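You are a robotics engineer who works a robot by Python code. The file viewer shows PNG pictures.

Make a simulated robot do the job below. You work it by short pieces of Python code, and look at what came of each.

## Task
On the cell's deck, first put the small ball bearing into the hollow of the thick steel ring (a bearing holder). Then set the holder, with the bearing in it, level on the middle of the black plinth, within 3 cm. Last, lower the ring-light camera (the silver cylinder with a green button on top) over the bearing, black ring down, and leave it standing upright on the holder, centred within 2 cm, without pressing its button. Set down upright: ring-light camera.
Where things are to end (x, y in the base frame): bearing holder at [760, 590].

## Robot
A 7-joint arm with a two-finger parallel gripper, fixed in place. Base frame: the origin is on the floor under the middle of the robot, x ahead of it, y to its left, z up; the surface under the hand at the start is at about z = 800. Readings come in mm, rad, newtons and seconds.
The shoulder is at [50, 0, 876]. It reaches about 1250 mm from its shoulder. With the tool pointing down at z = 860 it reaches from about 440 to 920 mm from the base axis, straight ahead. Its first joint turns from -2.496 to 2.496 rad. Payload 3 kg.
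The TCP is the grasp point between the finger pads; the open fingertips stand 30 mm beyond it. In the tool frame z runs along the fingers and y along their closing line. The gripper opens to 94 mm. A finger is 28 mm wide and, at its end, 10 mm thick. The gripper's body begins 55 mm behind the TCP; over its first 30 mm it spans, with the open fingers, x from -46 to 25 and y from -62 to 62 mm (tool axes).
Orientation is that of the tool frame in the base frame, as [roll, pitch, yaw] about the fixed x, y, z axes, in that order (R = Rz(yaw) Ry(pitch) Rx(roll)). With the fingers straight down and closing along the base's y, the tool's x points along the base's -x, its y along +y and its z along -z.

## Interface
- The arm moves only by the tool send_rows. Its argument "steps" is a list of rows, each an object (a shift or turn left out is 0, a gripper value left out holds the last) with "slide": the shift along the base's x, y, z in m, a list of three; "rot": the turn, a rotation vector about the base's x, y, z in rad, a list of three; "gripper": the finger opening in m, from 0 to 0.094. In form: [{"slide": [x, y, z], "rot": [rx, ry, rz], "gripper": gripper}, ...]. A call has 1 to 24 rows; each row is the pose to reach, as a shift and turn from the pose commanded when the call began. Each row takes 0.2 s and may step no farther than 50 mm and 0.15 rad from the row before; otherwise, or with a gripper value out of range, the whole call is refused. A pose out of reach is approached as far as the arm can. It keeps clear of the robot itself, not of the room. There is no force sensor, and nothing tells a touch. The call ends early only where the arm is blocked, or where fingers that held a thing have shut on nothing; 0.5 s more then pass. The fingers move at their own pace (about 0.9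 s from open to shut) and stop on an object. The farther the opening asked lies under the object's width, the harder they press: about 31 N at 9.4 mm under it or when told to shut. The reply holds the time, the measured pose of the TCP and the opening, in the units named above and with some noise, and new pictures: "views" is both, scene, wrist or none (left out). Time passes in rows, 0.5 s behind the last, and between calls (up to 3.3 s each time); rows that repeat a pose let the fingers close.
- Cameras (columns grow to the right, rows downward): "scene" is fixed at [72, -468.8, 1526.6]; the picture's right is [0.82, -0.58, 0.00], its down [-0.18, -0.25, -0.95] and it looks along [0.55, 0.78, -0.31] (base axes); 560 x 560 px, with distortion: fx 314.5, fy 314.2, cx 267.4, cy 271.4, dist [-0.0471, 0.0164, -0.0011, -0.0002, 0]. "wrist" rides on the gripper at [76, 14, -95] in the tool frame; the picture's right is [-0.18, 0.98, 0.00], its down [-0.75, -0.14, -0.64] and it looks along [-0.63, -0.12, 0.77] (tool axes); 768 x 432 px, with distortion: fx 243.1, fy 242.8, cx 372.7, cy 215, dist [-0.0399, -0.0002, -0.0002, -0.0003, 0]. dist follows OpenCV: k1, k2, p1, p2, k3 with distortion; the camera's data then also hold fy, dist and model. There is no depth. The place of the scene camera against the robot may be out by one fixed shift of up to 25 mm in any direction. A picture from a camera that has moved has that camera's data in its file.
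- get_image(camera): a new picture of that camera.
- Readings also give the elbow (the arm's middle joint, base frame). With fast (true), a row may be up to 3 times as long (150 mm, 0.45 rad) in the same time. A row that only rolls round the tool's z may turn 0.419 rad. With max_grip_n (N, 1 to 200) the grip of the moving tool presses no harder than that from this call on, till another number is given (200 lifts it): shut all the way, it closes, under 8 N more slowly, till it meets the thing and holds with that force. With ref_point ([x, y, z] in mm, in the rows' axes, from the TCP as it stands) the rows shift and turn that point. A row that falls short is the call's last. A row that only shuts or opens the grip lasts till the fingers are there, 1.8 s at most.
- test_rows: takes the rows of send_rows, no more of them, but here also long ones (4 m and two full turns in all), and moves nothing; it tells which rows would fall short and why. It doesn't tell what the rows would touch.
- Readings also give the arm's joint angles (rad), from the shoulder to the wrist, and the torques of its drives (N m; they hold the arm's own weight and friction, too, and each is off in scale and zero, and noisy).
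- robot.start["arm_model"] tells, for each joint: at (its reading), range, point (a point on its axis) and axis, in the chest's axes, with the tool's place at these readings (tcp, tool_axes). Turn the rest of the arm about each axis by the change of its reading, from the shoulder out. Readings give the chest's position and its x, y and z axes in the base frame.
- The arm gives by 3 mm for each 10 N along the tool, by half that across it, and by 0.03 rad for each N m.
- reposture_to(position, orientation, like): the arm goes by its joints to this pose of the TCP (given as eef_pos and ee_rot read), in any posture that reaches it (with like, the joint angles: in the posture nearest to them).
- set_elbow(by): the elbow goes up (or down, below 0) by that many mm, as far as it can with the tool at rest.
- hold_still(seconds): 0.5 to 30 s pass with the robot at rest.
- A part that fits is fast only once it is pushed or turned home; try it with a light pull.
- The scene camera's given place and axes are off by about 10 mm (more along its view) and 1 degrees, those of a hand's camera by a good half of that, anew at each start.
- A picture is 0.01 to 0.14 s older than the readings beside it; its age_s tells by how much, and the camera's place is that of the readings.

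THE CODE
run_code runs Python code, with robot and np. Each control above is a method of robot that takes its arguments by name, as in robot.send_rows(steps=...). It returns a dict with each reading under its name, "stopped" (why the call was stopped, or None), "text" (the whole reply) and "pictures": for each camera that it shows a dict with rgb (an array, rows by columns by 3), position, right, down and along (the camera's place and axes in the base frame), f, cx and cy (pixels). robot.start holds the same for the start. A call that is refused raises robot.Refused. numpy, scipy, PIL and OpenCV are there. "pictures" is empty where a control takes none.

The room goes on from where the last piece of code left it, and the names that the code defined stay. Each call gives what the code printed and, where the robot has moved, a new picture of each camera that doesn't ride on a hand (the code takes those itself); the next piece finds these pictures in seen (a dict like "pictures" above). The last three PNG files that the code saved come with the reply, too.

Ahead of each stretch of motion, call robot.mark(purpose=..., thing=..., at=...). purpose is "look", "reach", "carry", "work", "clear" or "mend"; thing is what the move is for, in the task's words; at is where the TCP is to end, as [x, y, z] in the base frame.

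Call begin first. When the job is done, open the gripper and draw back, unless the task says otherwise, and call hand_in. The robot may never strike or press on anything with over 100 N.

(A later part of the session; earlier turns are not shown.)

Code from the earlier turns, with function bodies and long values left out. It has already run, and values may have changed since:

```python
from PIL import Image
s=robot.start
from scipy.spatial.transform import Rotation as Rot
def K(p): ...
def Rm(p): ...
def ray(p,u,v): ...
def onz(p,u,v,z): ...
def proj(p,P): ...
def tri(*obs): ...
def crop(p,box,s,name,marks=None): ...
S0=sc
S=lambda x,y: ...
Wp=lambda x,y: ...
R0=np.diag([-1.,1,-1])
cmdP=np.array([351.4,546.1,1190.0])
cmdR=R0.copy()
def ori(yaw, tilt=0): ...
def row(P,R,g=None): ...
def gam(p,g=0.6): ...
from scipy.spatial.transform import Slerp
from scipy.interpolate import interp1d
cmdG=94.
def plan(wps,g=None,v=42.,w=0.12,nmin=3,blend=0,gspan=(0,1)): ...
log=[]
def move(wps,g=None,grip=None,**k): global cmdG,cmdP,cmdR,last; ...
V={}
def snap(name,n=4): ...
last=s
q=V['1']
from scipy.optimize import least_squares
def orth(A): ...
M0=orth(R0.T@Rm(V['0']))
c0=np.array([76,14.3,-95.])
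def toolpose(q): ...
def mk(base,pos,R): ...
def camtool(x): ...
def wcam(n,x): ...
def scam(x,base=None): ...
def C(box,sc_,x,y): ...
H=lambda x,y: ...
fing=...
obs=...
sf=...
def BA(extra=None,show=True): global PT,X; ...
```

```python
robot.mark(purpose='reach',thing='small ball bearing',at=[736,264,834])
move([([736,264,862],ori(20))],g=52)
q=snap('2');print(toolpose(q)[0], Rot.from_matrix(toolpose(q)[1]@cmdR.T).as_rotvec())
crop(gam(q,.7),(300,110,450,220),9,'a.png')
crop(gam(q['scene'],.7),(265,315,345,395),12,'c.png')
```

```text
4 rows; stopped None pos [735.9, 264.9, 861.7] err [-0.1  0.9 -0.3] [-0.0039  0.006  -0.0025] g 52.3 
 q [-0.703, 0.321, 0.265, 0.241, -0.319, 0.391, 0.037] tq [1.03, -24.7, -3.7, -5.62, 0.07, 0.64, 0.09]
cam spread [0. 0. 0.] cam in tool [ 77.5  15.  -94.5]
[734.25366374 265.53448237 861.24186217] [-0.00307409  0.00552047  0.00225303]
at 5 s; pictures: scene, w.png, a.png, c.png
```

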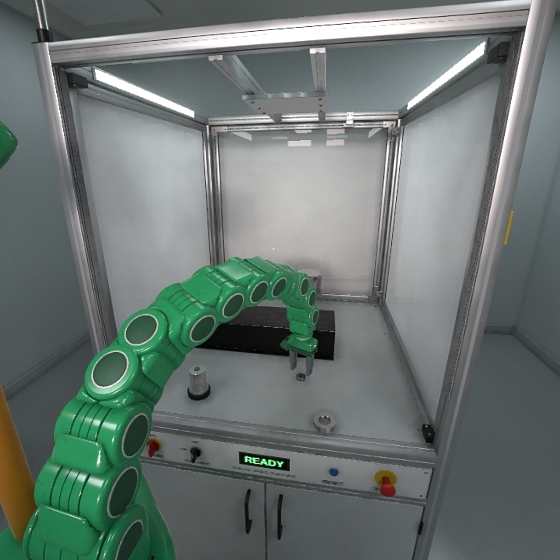

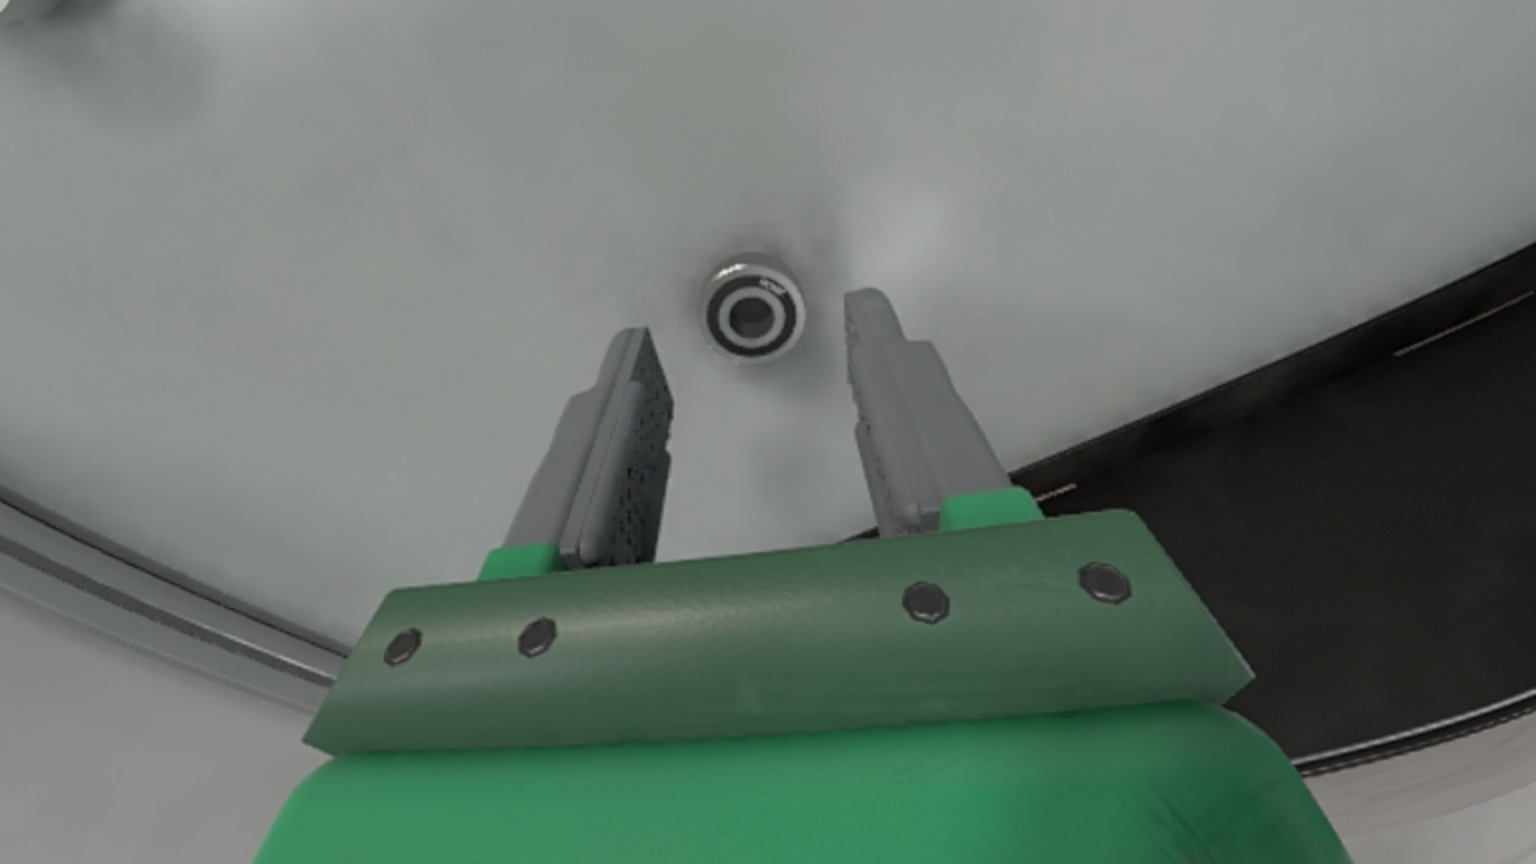

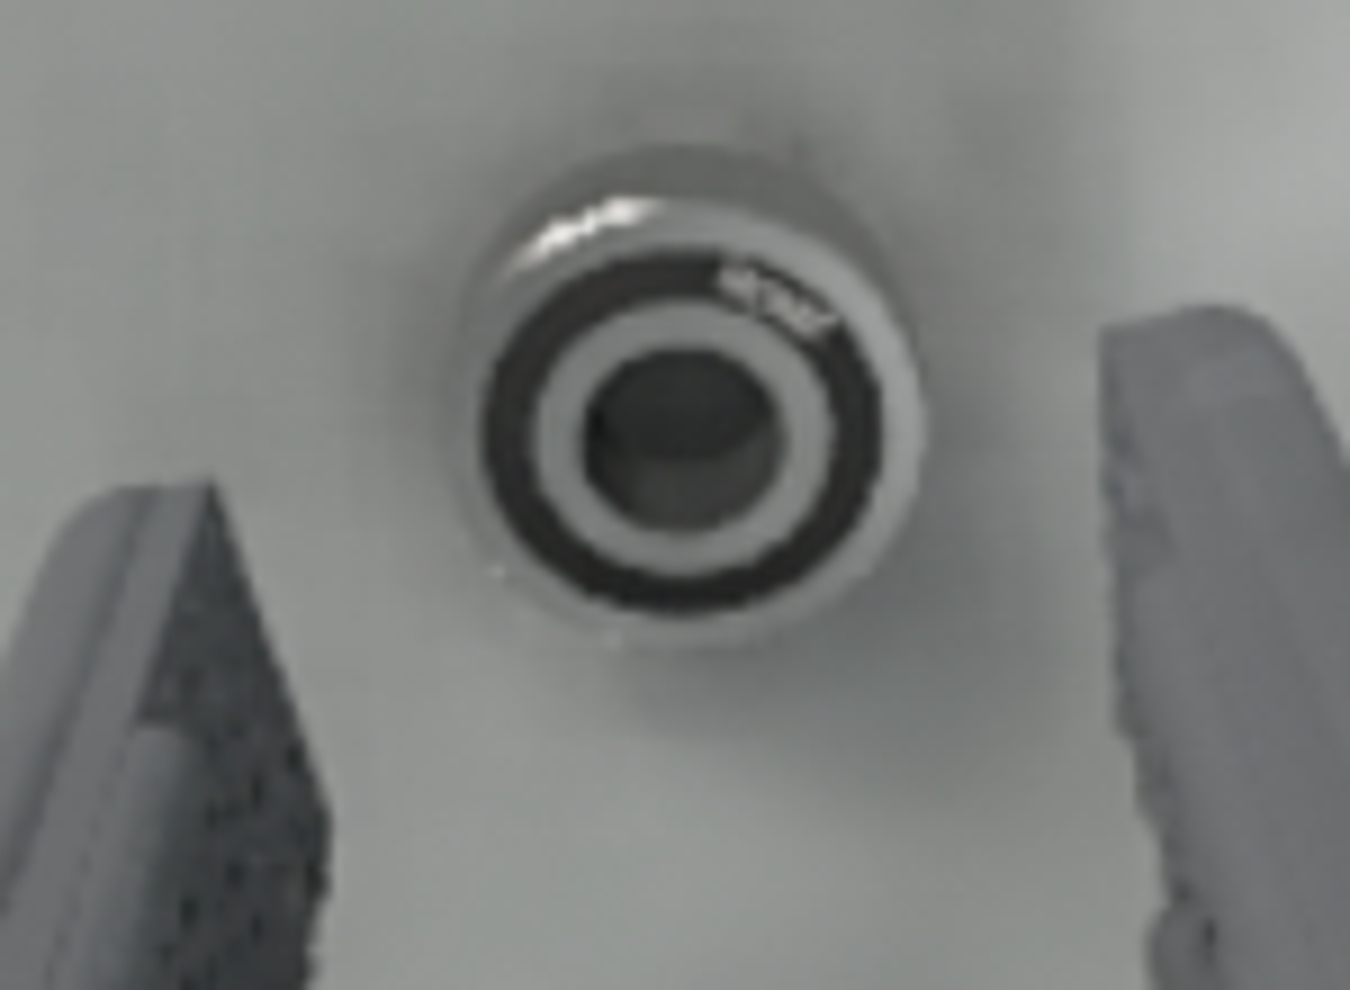

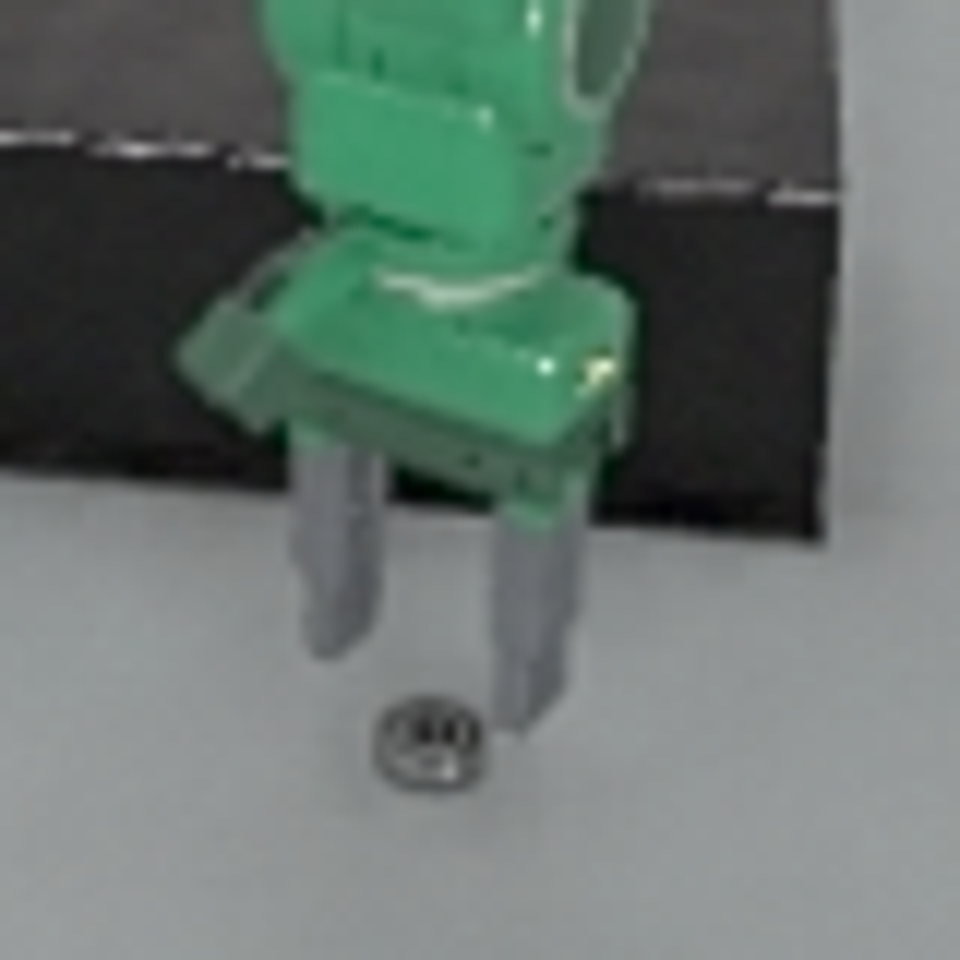

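```python
from scipy.ndimage import map_coordinates,gaussian_filter1d
def edges(cam,img,c,r,dr,sign,angs=None,ax=np.eye(3)):
    g=img.astype(float).mean(2);out=[]
    for a in (np.arange(0,360,6) if angs is None else angs):
        a=np.radians(a);rs=np.linspace(r-dr,r+dr,61)
        uv=proj(cam,np.array(c)+rs[:,None]*(ax[:,0]*np.cos(a)+ax[:,1]*np.sin(a)))
        if uv.min()<1 or uv[:,0].max()>g.shape[1]-2 or uv[:,1].max()>g.shape[0]-2: continue
        pr=map_coordinates(g,[uv[:,1],uv[:,0]],order=3)
        d=gaussian_filter1d(pr,3,order=1,mode='nearest');d=np.abs(d) if sign==0 else d*sign
        i=np.argmax(d)
        if 3<i<57: out.append(uv[i])
    return np.array(out)
def circ(cam,uv,z):
    P=np.array([onz(cam,u,v,z) for u,v in uv])[:,:2]
    m=P.mean(0)
    o=least_squares(lambda a:np.linalg.norm(P-a[:2],axis=1)-a[2],[*m,np.linalg.norm(P-m,axis=1).mean()],loss='soft_l1',f_scale=.15)
    return o.x,np.median(abs(o.fun))
B=(300,110)
fing+=[(52.2,1,-1,*C(B,9,213,476)),(52.2,-1,-1,*C(B,9,335,822)),(52.2,1,1,*C(B,9,1098,328))]
obs['bear'].append(('2',*C(B,9,684,441),.3))
sf+=[('2',[13,-30,30],*C((265,315),12,512,738)),('2',[13,30,30],*C((265,315),12,326,660))]
_tp=toolpose
def toolpose(q):
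    t,R=_tp(q)
    return (t+2*q['tcp'])/3,orth(R+q['R'])
BA()
E={}
for n in '12':
    c=wcam(n,X);cc=onz(c,*[o for o in obs['bear'] if o[0]==n][0][1:3],810)
    E[n]=[edges(c,V[n]['rgb'],cc,r,1.5,sg) for r,sg in((14.4,1),(10.8,-1),(7.3,1))]
    for z in (805,810,815):
        print(n,z,[(circ(c,e,z)[0].round(2)) for e in E[n]])
c=wcam('2',X)
for uv in ((927,430),(684,650),(684,196),(684,146),(684,457),(684,535)):
    print(uv,[np.linalg.norm((onz(c,*C(B,9,*uv),z)-onz(c,*C(B,9,684,441),810))[:2]).round(1) for z in (810,802,800,799,798)])
```

```text
X [-3.3   -2.534  5.213 -0.015  0.002 -0.003 20.968 22.306 -8.811 -0.002 -0.003  0.005 13.699  0.703] 
sd [0.775 0.544 1.162 0.003 0.003 0.003 6.262 7.959 7.161 0.007 0.007 0.004 0.197 0.379] cost 9.324033937660383
bear [735.7 265.  809.2] [1.3 0.4 2.6]
FRb [916.5 274.  798.3] [3.5 1.3 3.4]
button [404.6 404.2 900.5] [1.3 1.5 2.4]
hold [648.1  57.7 817.2] [2.5 2.2 2.9]
FLb [454.3 746.8 795.5] [3.8 4.7 8.6]
FLt [464.8 757.1 913.3] [3.7 4.4 6.7]
BLt [596.7 889.5 916.2] [7.4 8.5 8.4]
[-0.7 -0.5  1.  -1.5  0.2 -0.3  1.4  1.5 -0.6 -0.1 -0.2  0.4  0.2  1.  -0.   0.1  0.1  0.1 -0.4  0.   0.3 -0.9  0.   0.1  0.2  0.8 -0.3 -0.1 -0.5  0.2  1.
  0.4  0.3  0.3 -0.6 -0.2 -0.4 -0.1  0.3  0.   0.5  0.  -0.  -0.2  0.4 -0.2  0.   0.  -0.   0.   0.   0.4 -0.7  0.4  0.   0.1 -0.3  0.2 -0.  -0.1  0.1 -0.1
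  0.8  0.2 -0.8  0.   0.2 -0.2 -1.  -0.7 -0.1  0.2]
1 805 [array([737.57, 265.19,  14.59]), array([737.7 , 265.17,  10.81]), array([737.71, 265.38,   7.45])]
1 810 [array([735.66, 264.63,  14.27]), array([735.79, 264.62,  10.57]), array([735.8 , 264.83,   7.29])]
1 815 [array([733.75, 264.08,  13.95]), array([733.88, 264.06,  10.34]), array([733.89, 264.27,   7.12])]
2 805 [array([738.01, 265.56,  14.93]), array([738.15, 265.58,  10.96]), array([738.08, 265.59,   7.64])]
2 810 [array([735.47, 265.09,  14.42]), array([735.61, 265.11,  10.59]), array([735.54, 265.11,   7.38])]
2 815 [array([732.94, 264.61,  13.91]), array([733.07, 264.63,  10.21]), array([733.  , 264.64,   7.12])]
(927, 430) [np.float64(17.3), np.float64(18.6), np.float64(19.0), np.float64(19.3), np.float64(19.5)]
(684, 650) [np.float64(17.5), np.float64(22.6), np.float64(23.9), np.float64(24.6), np.float64(25.2)]
(684, 196) [np.float64(17.8), np.float64(14.7), np.float64(13.9), np.float64(13.6), np.float64(13.2)]
(684, 146) [np.float64(21.2), np.float64(18.2), np.float64(17.5), np.float64(17.1), np.float64(16.8)]
(684, 457) [np.float64(1.3), np.float64(5.5), np.float64(6.5), np.float64(7.0), np.float64(7.6)]
(684, 535) [np.float64(7.6), np.float64(12.1), np.float64(13.3), np.float64(13.8), np.float64(14.4)]
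at 5 s; pictures: none, as the robot has not moved
```

```python
def move(wps,g=None,grip=None,then=None,**k):
    global cmdP,cmdR,cmdG,last
    rows,out=plan(wps,g,**k)
    if then is not None: rows.append(row(wps[-1][0],wps[-1][1],then))
    return send(rows,wps[-1][0],wps[-1][1],grip)
def send(rows,P,R,grip=None):
    global cmdP,cmdR,last
    t=robot.test_rows(steps=rows)['text']
    if 'every row' not in t: print(t);return None
    kw={} if grip is None else {'max_grip_n':grip}
    r=robot.send_rows(steps=rows,**kw)
    cmdP=np.array(P,float);cmdR=R
    last=r;log.append(r)
    Rr=Rot.from_euler('xyz',r['ee_rot']).as_matrix()
    print(len(rows),'rows; stopped',r['stopped'],'pos',r['eef_pos'],'err',(np.array(r['eef_pos'])-cmdP).round(1),Rot.from_matrix(Rr@cmdR.T).as_rotvec().round(4),'g',r['gripper_width'],'\n q',r['joint angles'],'tq',r['joint torques'])
    return r
robot.mark(purpose='reach',thing='small ball bearing',at=[735.7,264.2,834.3])
move([([735.7,264.2,834.3],ori(20))],then=0,grip=20,nmin=4)
q=snap('3');print(_tp(q)[0])
crop(gam(q,.7),(300,110,450,220),9,'a.png')
crop(gam(q['scene'],.7),(265,315,345,395),12,'c.png')
```

```text
5 rows; stopped None pos [735.4, 264.4, 832.8] err [-0.3  0.2 -1.5] [-0.0025  0.0023 -0.0025] g 33.3 
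 q [-0.7, 0.333, 0.265, 0.246, -0.314, 0.372, 0.037] tq [0.68, -25.18, -3.5, -3.5, 0.18, -0.11, 0.05]
cam spread [0. 0. 0.] cam in tool [ 76.4  15.3 -94.9]
[734.84474434 265.59242038 832.84123715]
at 7 s; pictures: scene, w.png, a.png, c.png
```

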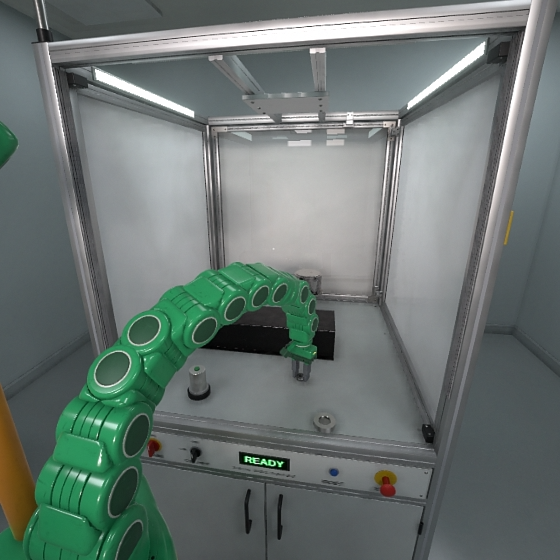

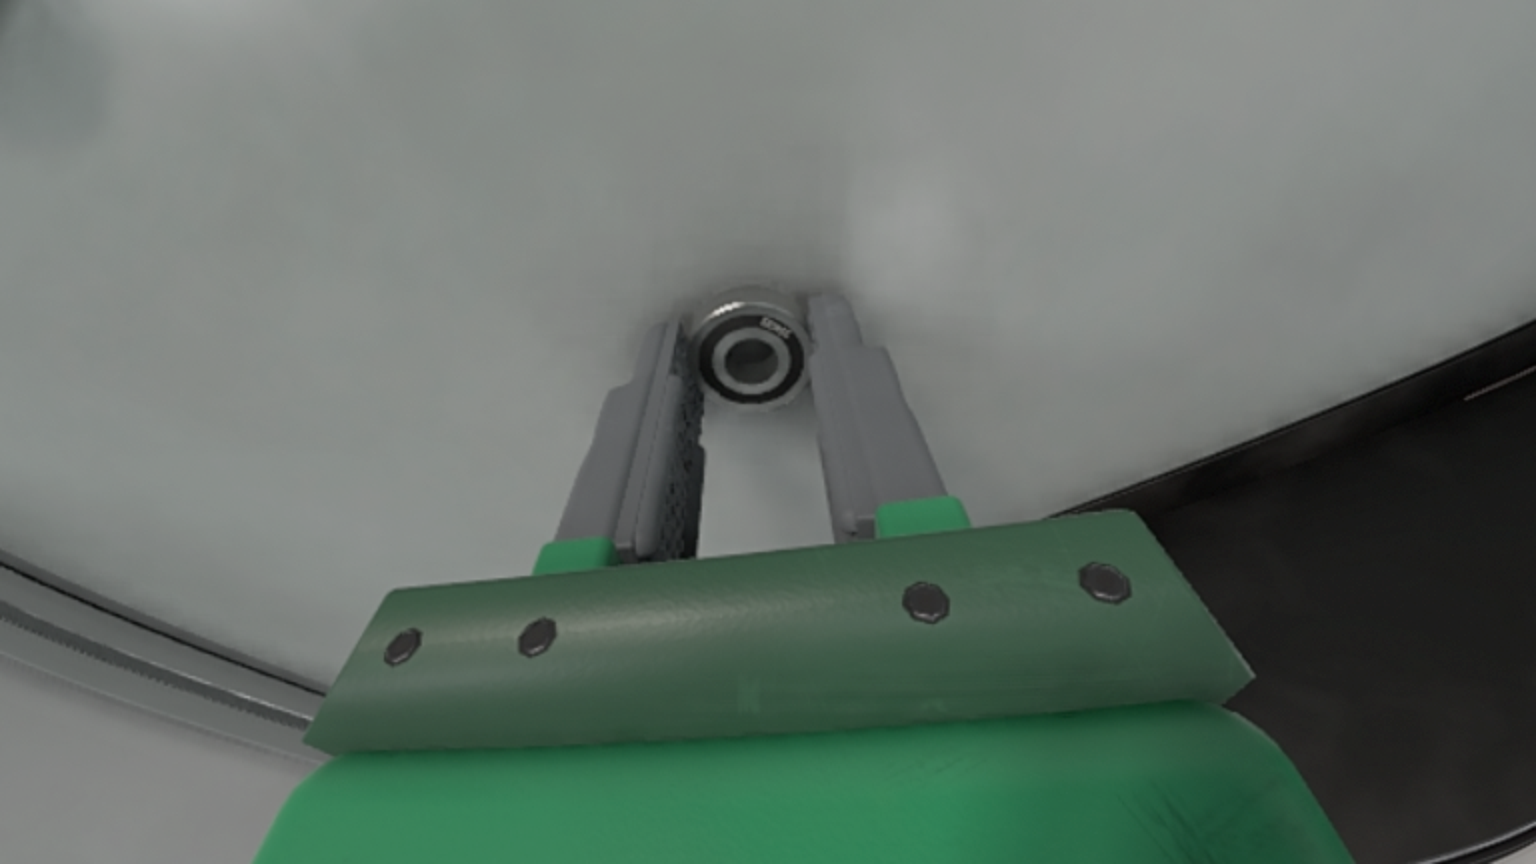

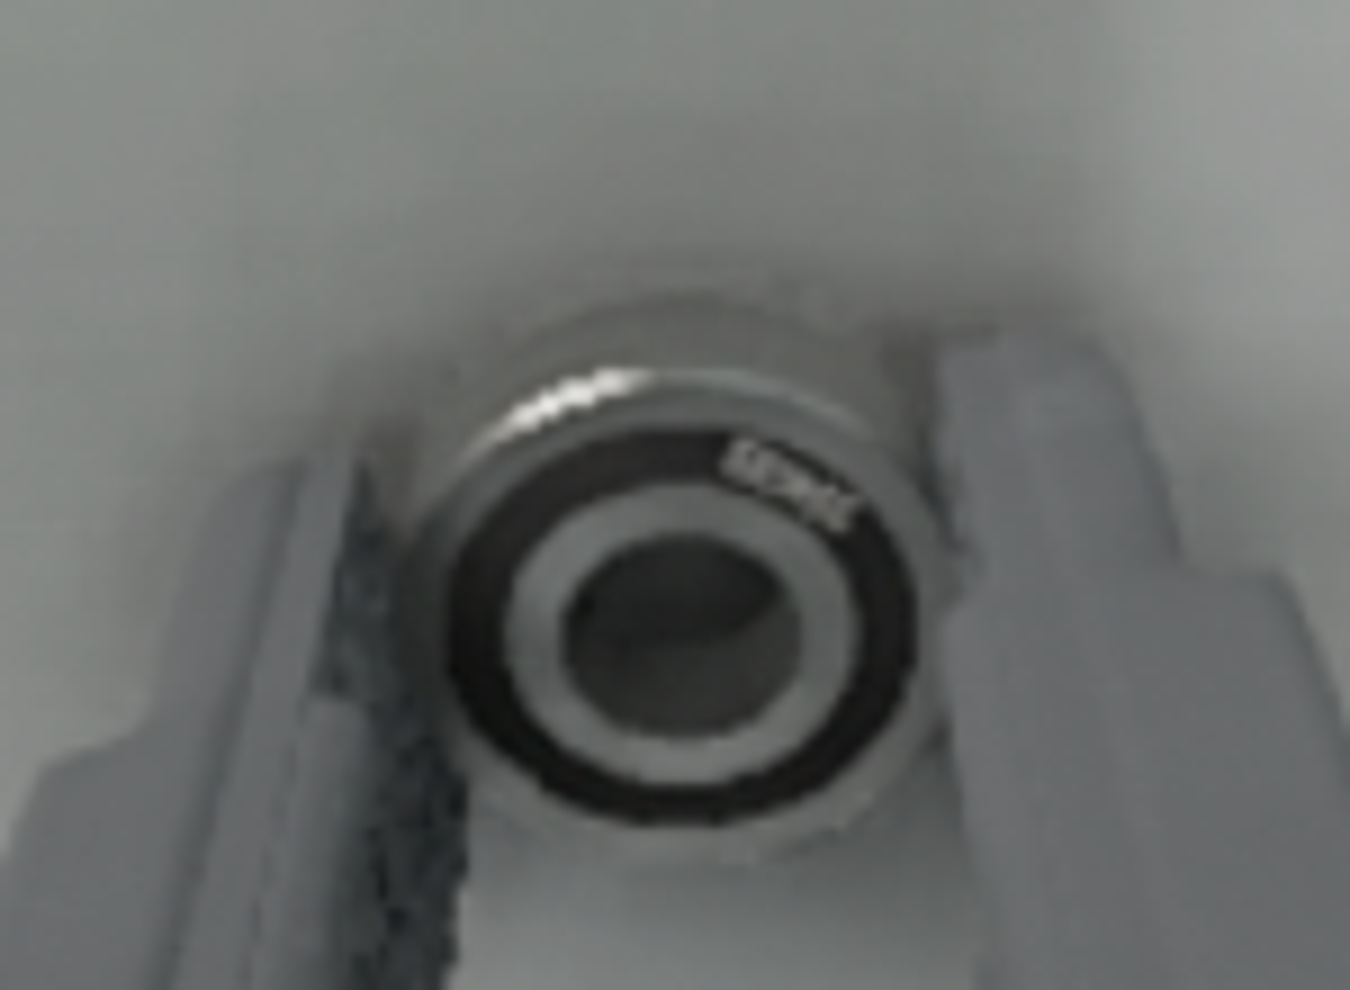

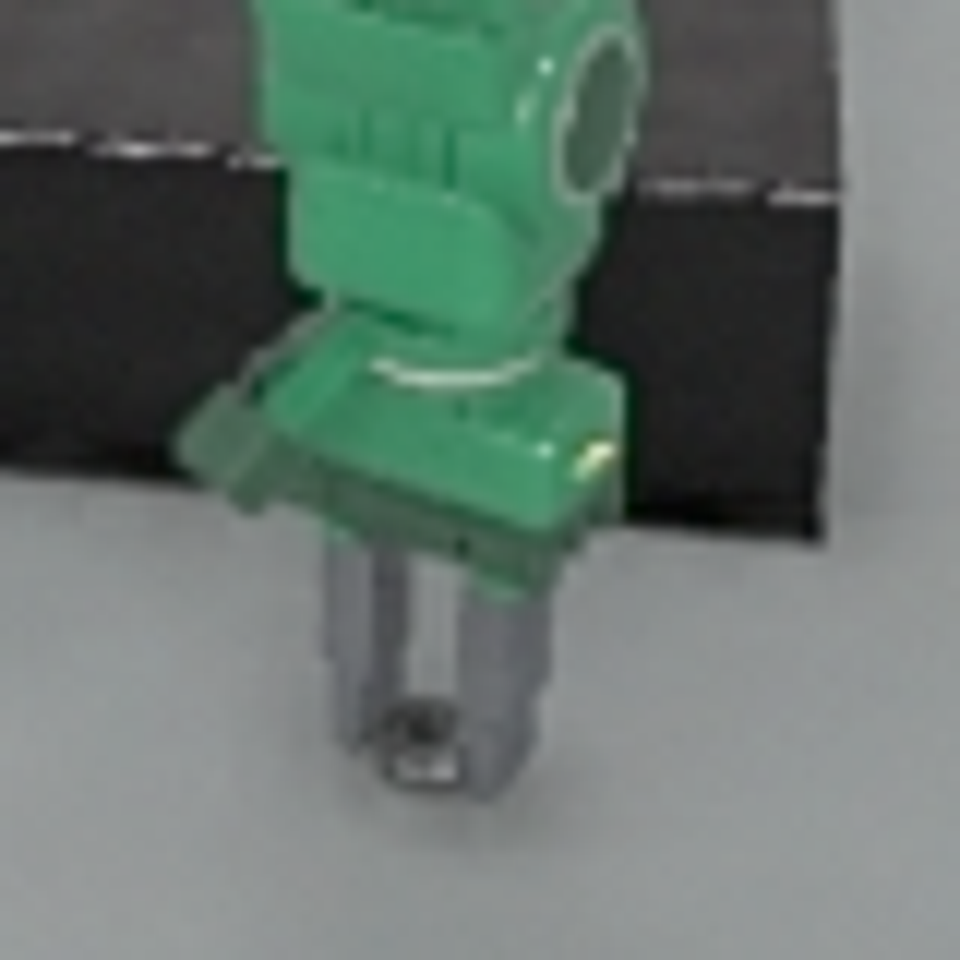

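```python
robot.mark(purpose='carry',thing='small ball bearing',at=[648,57,853])
move([([734,260,900],ori(21)),([700,180,920],ori(32)),([657,76,912],ori(45))],blend=0.8)
q=snap('4');print(_tp(q)[0])
crop(gam(q,.7),(300,50,460,220),6,'a.png')
crop(gam(q['scene'],.7),(285,355,365,445),12,'c.png')
```

```text
9 rows; stopped None pos [657.3, 75.5, 912.7] err [ 0.3 -0.5  0.7] [-0.001   0.0032  0.0002] g 33.3 
 q [-0.417, 0.194, 0.318, 0.387, -0.627, 0.339, -0.386] tq [0.39, -22.15, -4.76, -2.59, 0.21, -0.36, 0.12]
cam spread [0. 0. 0.] cam in tool [ 76.9  16.3 -94.6]
[655.06407947  76.49089803 912.34853973]
at 9 s; pictures: scene, w.png, a.png, c.png
```

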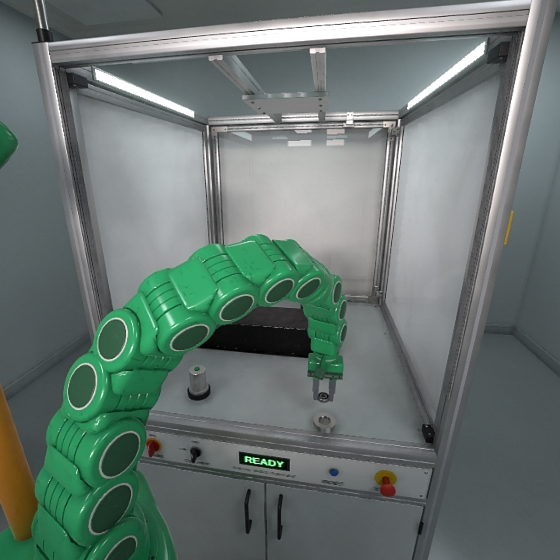

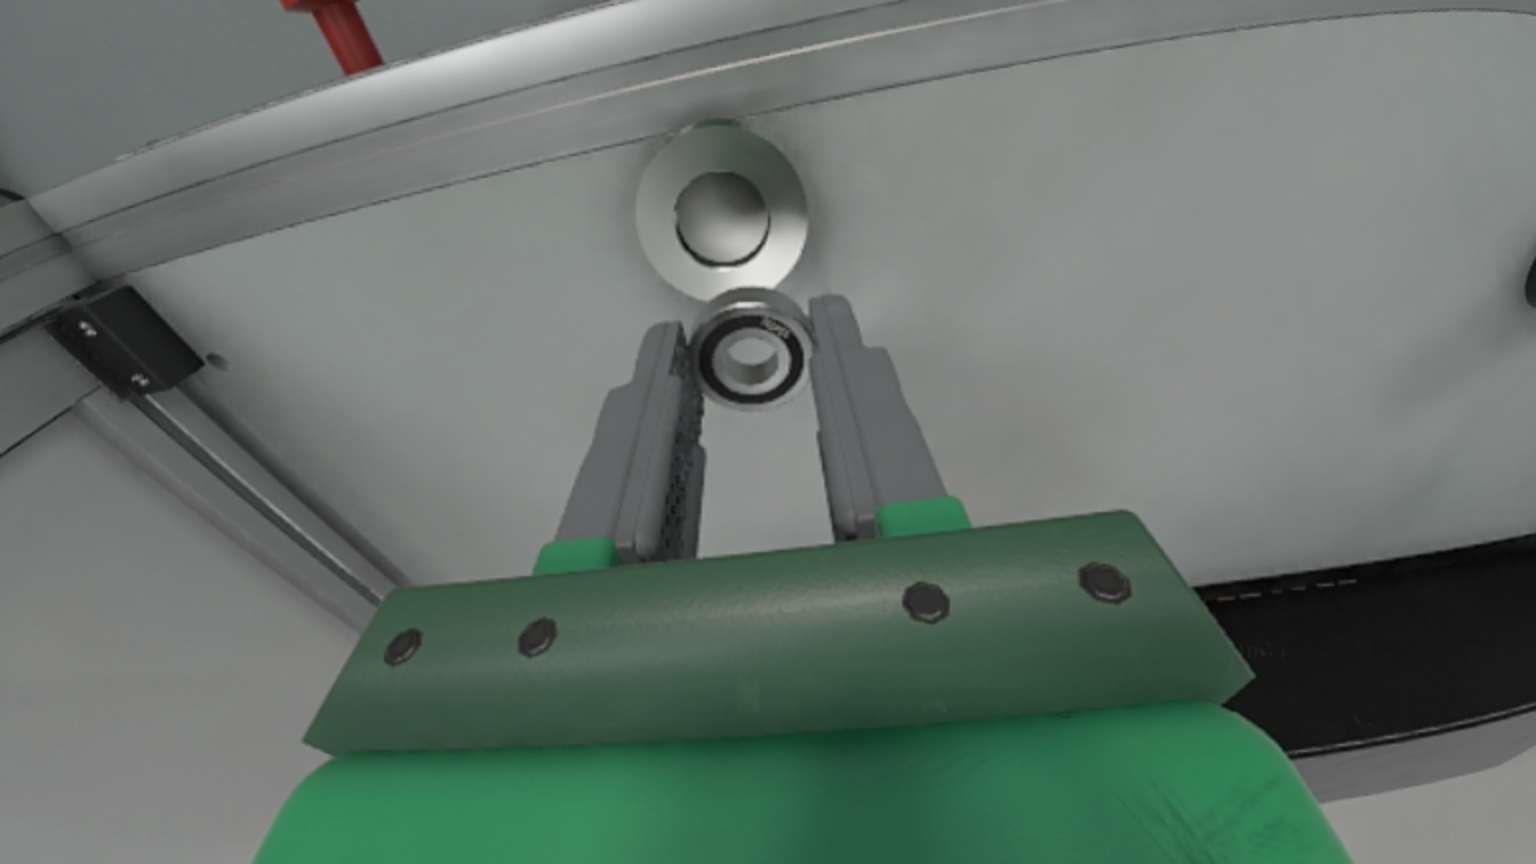

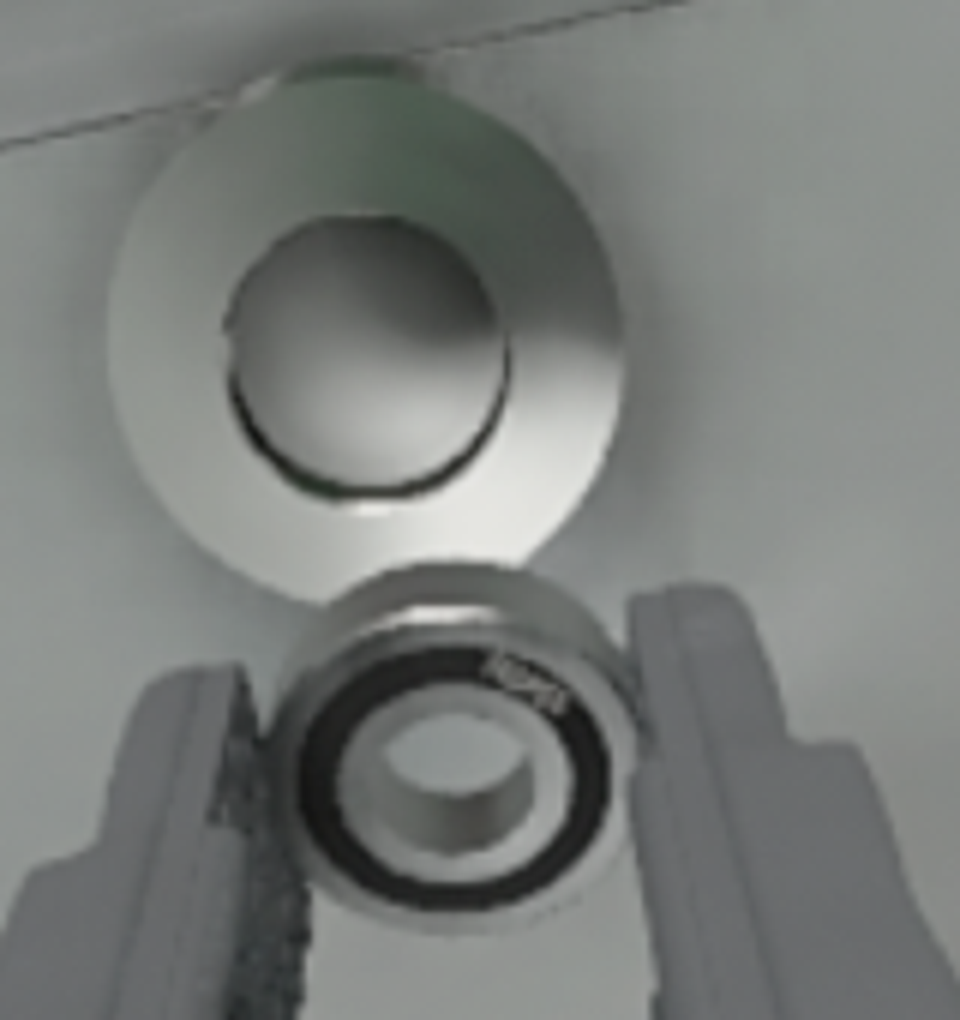

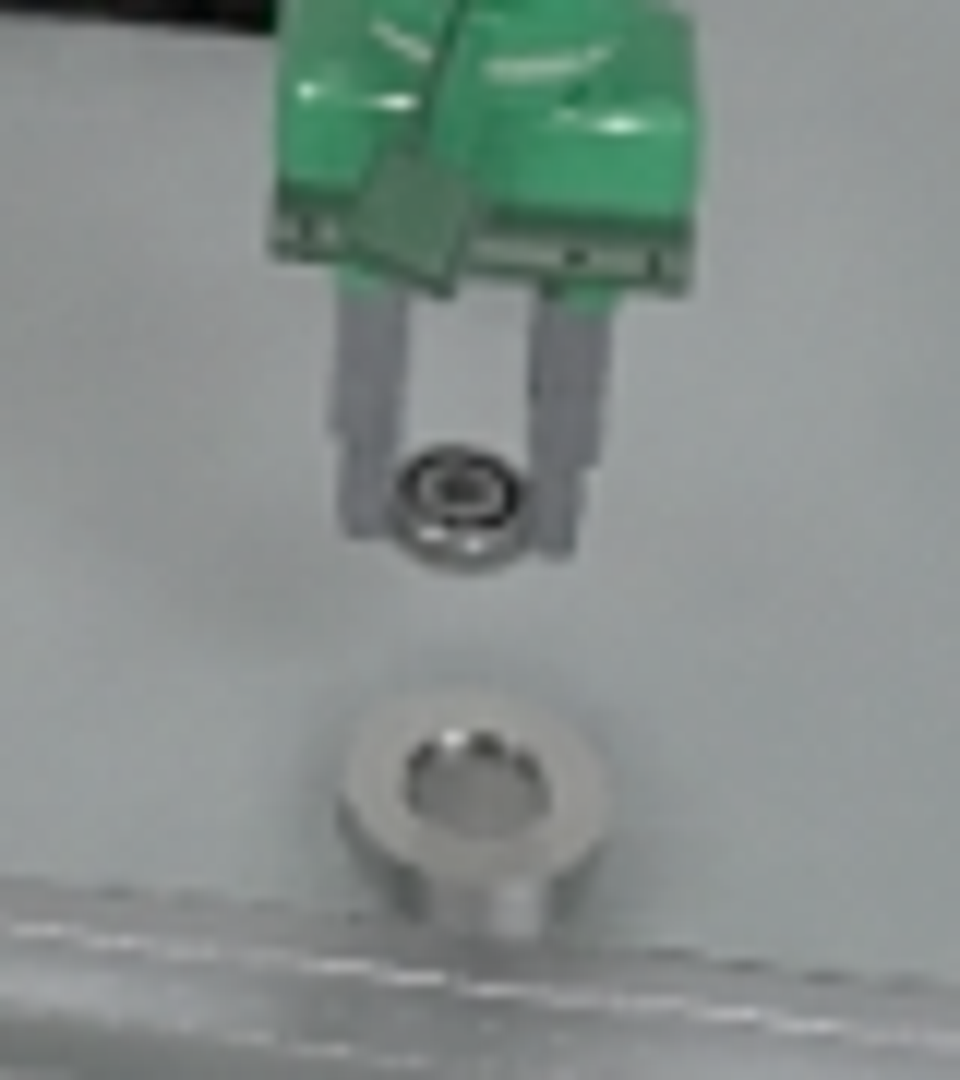

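```python
B4=(300,50)
ct=camtool(X)
def bear_in_tool(n):
    ct=camtool(X);cc=onz(ct,*C(B4,6,455,783),22)
    e=[edges(ct,V[n]['rgb'],cc,r,1.5,sg) for r,sg in((14.3,1),(10.6,-1))]
    return {z:[circ(ct,a,z)[0].round(2) for a in e] for z in (21,22,23)}
print(bear_in_tool('3'));print(bear_in_tool('4'))
c=wcam('4',X);cc=onz(c,*C(B4,6,367,362),820)
eo=edges(c,V['4']['rgb'],cc,35,2.5,0);ei=edges(c,V['4']['rgb'],cc,19.3,2,1)
eo=eo[(eo[:,1]>70)&~((eo[:,1]>138)&(eo[:,0]>350)&(eo[:,0]<392))]
for z in(815,820,825):print(z,circ(c,eo,z),circ(c,ei,z))
crop(gam(V['4'],.7),(305,50,415,160),9,'a.png',np.r_[eo,ei])
a=circ(c,eo,820)[0]
obs['hold'].append(('4',*proj(c,[a[0],a[1],820])[0],.3))
obs['screw']=[('1',*H(111,358),.7),('4',*H(216,361),.7)]
sf+=[('4',[0,0,22],*C((285,355),12,461,490))]
# holder rim in view 1
c1=wcam('1',X);e1=edges(c1,V['1']['rgb'],[a[0],a[1],820],35,6,-1)
for z in(815,820,825):print('v1',z,circ(c1,e1,z))
crop(gam(V['1'],.9),(70,0,180,40),9,'b.png',e1)
BA()
```

```text
{21: [array([ 2.5 ,  0.21, 14.15]), array([ 2.44,  0.11, 10.44])], 22: [array([ 1.87,  0.1 , 14.27]), array([ 1.81,  0.  , 10.53])], 23: [array([ 1.23, -0.  , 14.4 ]), array([ 1.17, -0.1 , 10.62])]}
{21: [array([ 2.39,  0.19, 14.13]), array([ 2.34,  0.16, 10.44])], 22: [array([ 1.75,  0.09, 14.26]), array([ 1.7 ,  0.06, 10.53])], 23: [array([ 1.12, -0.02, 14.39]), array([ 1.07, -0.04, 10.62])]}
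815 (array([648.97245405,  57.8749699 ,  36.30822956]), np.float64(0.8061284859067328)) (array([649.04833159,  58.04881482,  18.44762237]), np.float64(0.2692014421784297))
820 (array([647.58401484,  57.194959  ,  35.33396141]), np.float64(0.7851227568832542)) (array([647.66619706,  57.37299632,  17.95710615]), np.float64(0.2629789171133172))
825 (array([646.19551539,  56.51490971,  34.35965675]), np.float64(0.7641013579861422)) (array([646.28404656,  56.69717286,  17.46658629]), np.float64(0.25674837346818613))
v1 815 (array([649.3111771 ,  58.47641471,  32.28960859]), np.float64(0.03796852169476139))
v1 820 (array([649.33102339,  62.62484705,  31.55233002]), np.float64(0.03717463003038901))
v1 825 (array([649.35091537,  66.77330005,  30.81500629]), np.float64(0.03637697636364656))
X [-3.347 -2.485  5.273 -0.015  0.002 -0.003 22.184 21.718 -8.082 -0.002 -0.004  0.005 13.694  0.684] 
sd [0.764 0.467 1.153 0.003 0.003 0.003 5.834 6.145 6.699 0.006 0.006 0.004 0.196 0.376] cost 9.607651686985697
bear [735.7 265.  809.2] [1.3 0.4 2.6]
FRb [916.4 274.  798.4] [3.3 1.2 3.2]
button [404.7 404.  900.5] [1.3 1.4 2.4]
hold [648.3  57.5 817.4] [0.9 0.7 2.7]
FLb [454.1 746.5 795.5] [3.7 4.4 8.3]
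FLt [464.6 756.8 913.4] [3.5 4.1 6.4]
BLt [596.1 889.  916.4] [6.8 7.8 7.8]
screw [ 855.5 -119.2  799.3] [1.6 1.4 2.1]
[-0.7 -0.5  1.1 -1.5  0.2 -0.3  1.5  1.4 -0.5 -0.2 -0.3  0.4  0.2  1.  -0.1 -0.   0.1 -0.  -0.4  0.1  0.3 -0.8  0.   0.1  0.2  0.8 -0.3 -0.1 -0.5  0.1  1.1
  0.4  0.2  0.4 -0.7 -0.2 -0.5 -0.1  0.3  0.   0.5  0.1 -0.  -0.2  0.4 -0.2 -0.   0.  -0.1  0.  -0.   0.   0.   0.3 -0.7  0.4  0.   0.1 -0.2  0.2 -0.  -0.1
  0.1 -0.2 -0.1  0.3  0.2 -0.2  0.8  0.2 -0.9  0.1  0.1 -0.2 -1.  -0.6 -0.1  0.3  0.4 -0.2]
at 9 s; pictures: a.png, b.png
```

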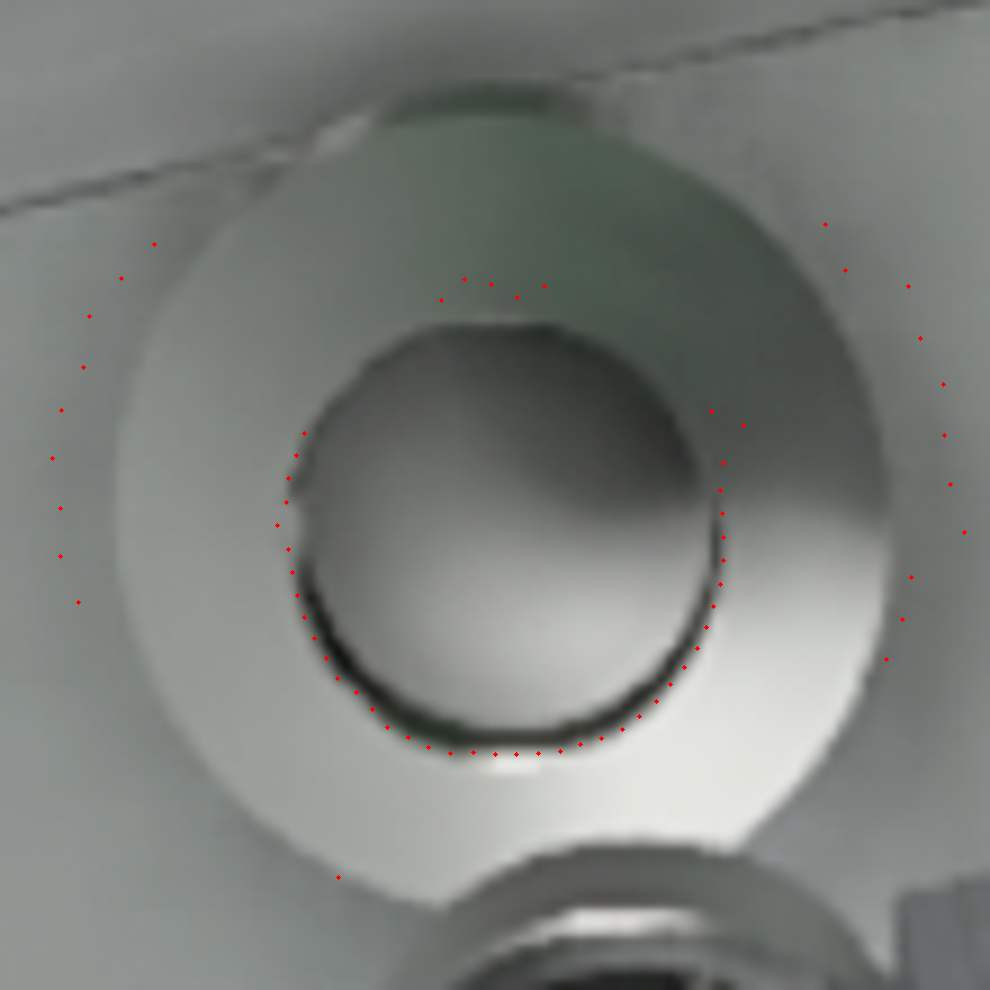

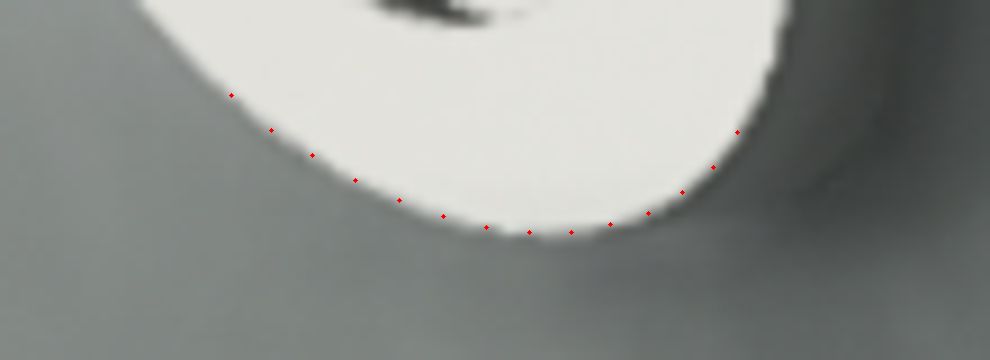

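```python
c=wcam('4',X);cc=np.array([649,58,815.])
eo=edges(c,V['4']['rgb'],cc,32.7,1.6,0)
eo=eo[(eo[:,1]>66)&~((eo[:,1]>138)&(eo[:,0]>350)&(eo[:,0]<392))]
ei=edges(c,V['4']['rgb'],cc,18.3,1.6,1)
c1=wcam('1',X);e1=edges(c1,V['1']['rgb'],cc,32.5,3,-1,np.arange(0,360,4))
e1b=edges(c1,V['1']['rgb'],cc,32.5,1.2,-1,np.arange(0,360,4))
print(circ(c,eo,815),circ(c,ei,815),circ(c1,e1b,815))
crop(gam(V['4'],.7),(305,50,415,160),9,'a.png',np.r_[eo,ei])
def ring(c,r,n=60):
    a=np.linspace(0,2*np.pi,n,endpoint=False);return np.array(c)+r*np.c_[np.cos(a),np.sin(a),0*a]
crop(gam(V['2'],.8),(0,0,70,30),14,'b.png',proj(wcam('2',X),np.r_[ring(cc,32.5),ring([649,58,800],32.5)]))
crop(gam(V['0'],.7),(198,210,238,246),22,'c.png',proj(wcam('0',X),np.r_[ring(cc,32.5,24),ring([649,58,800],32.5,24)]))
```

```text
(array([650.20780892,  58.54744587,  32.18837366]), np.float64(0.12862463737454277)) (array([649.86453636,  58.43605791,  17.87941678]), np.float64(0.18110642602862725)) (array([649.50085131,  58.34059748,  32.2719511 ]), np.float64(0.06838659743259257))
at 9 s; pictures: a.png, b.png, c.png
```

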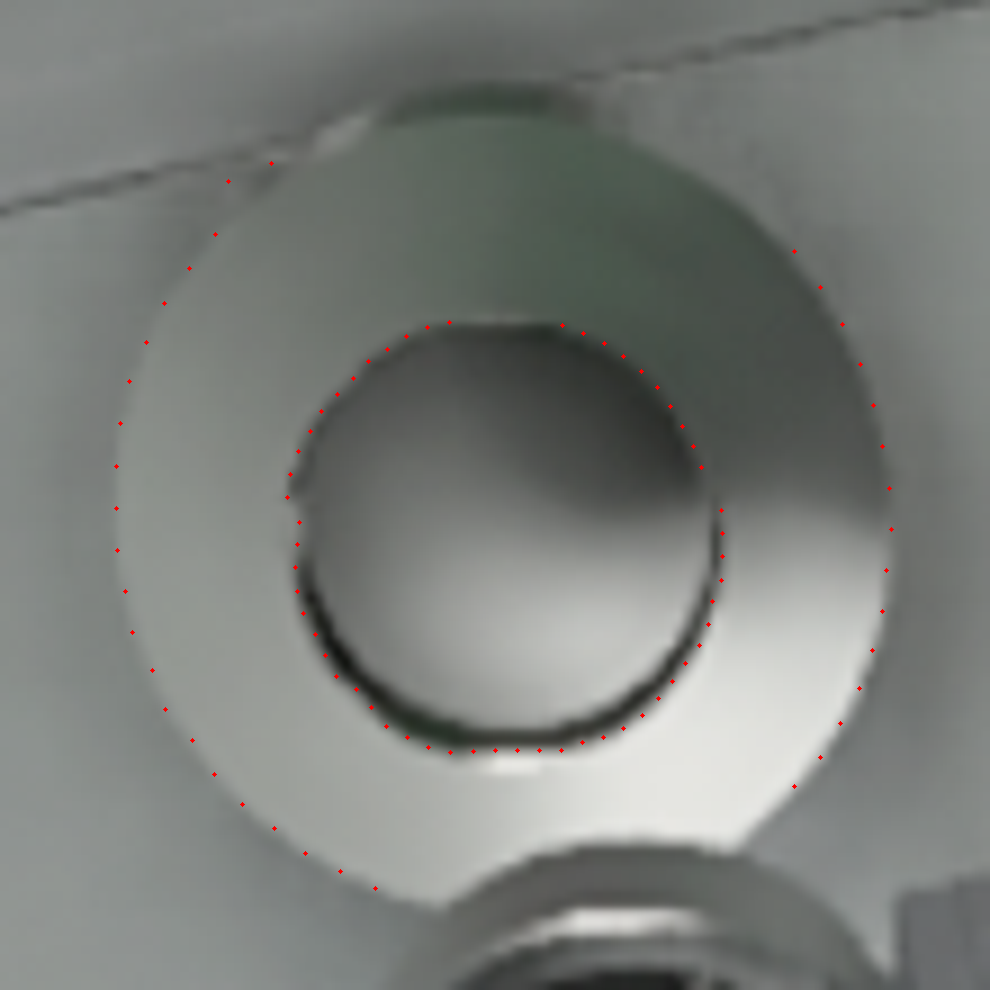

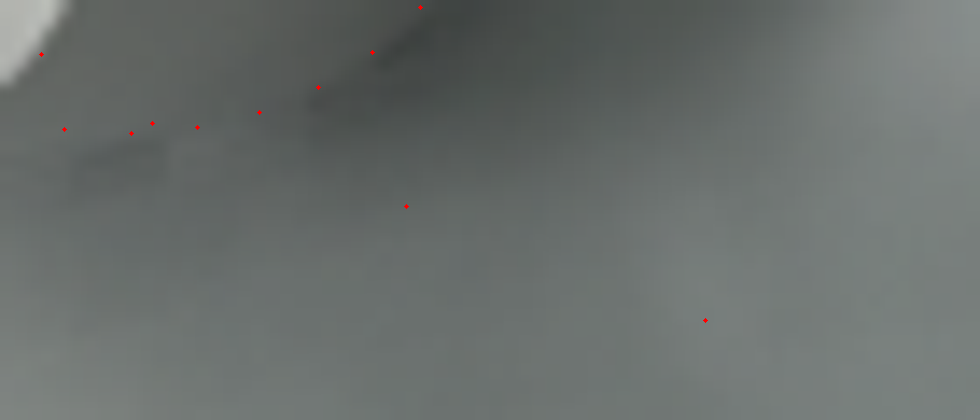

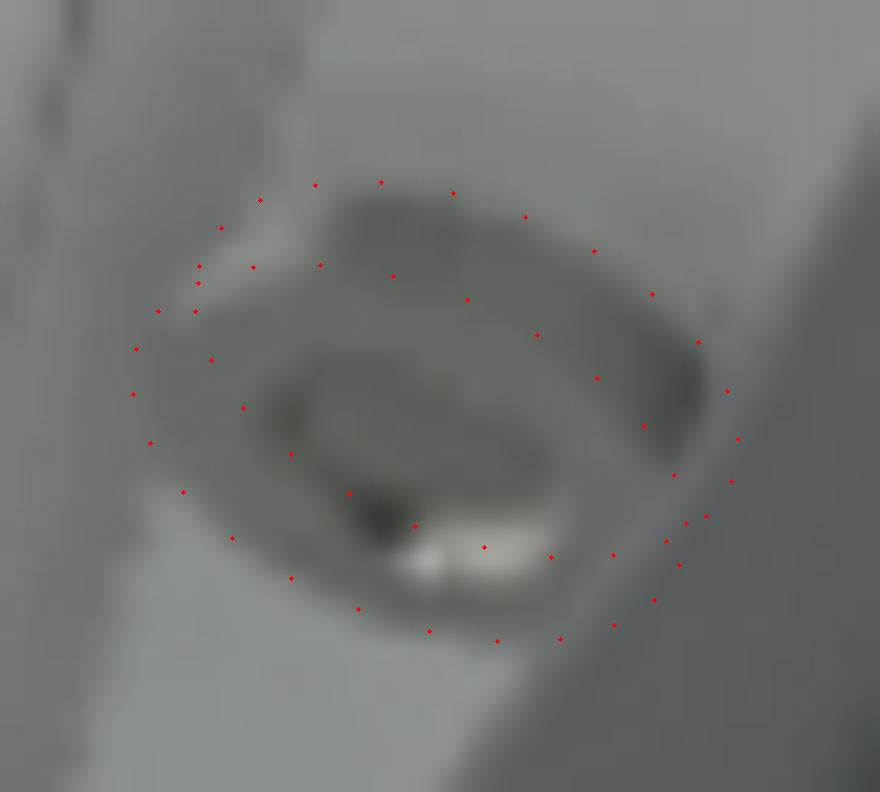

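```python
EO4,EI4,E1=eo,ei,e1b
robot.mark(purpose='carry',thing='small ball bearing',at=[651,59.4,846])
move([([651.3,59.4,854.5],ori(45))],nmin=5)
q=snap('5');print(_tp(q)[0],Rot.from_matrix(_tp(q)[1]@cmdR.T).as_rotvec())
crop(gam(q,.7),(305,95,445,225),8,'a.png')
crop(gam(q['scene'],.7),(295,385,355,445),16,'c.png')
print(bear_in_tool('5'))
```

```text
5 rows; stopped None pos [651.1, 60.0, 852.3] err [-0.2  0.6 -2.2] [-0.0003  0.004  -0.0018] g 33.3 
 q [-0.358, 0.218, 0.309, 0.41, -0.651, 0.288, -0.374] tq [0.99, -21.63, -3.42, -2.72, 0.07, -0.13, 0.02]
cam spread [0. 0. 0.] cam in tool [ 77.1  15.2 -96. ]
[649.72132048  60.07072684 853.46491079] [-0.00000005  0.00211946  0.00066278]
{21: [array([ 2.39,  0.21, 14.12]), array([ 2.34,  0.17, 10.43])], 22: [array([ 1.76,  0.11, 14.25]), array([ 1.71,  0.06, 10.52])], 23: [array([ 1.12,  0.  , 14.37]), array([ 1.07, -0.04, 10.61])]}
at 11 s; pictures: scene, w.png, a.png, c.png
```

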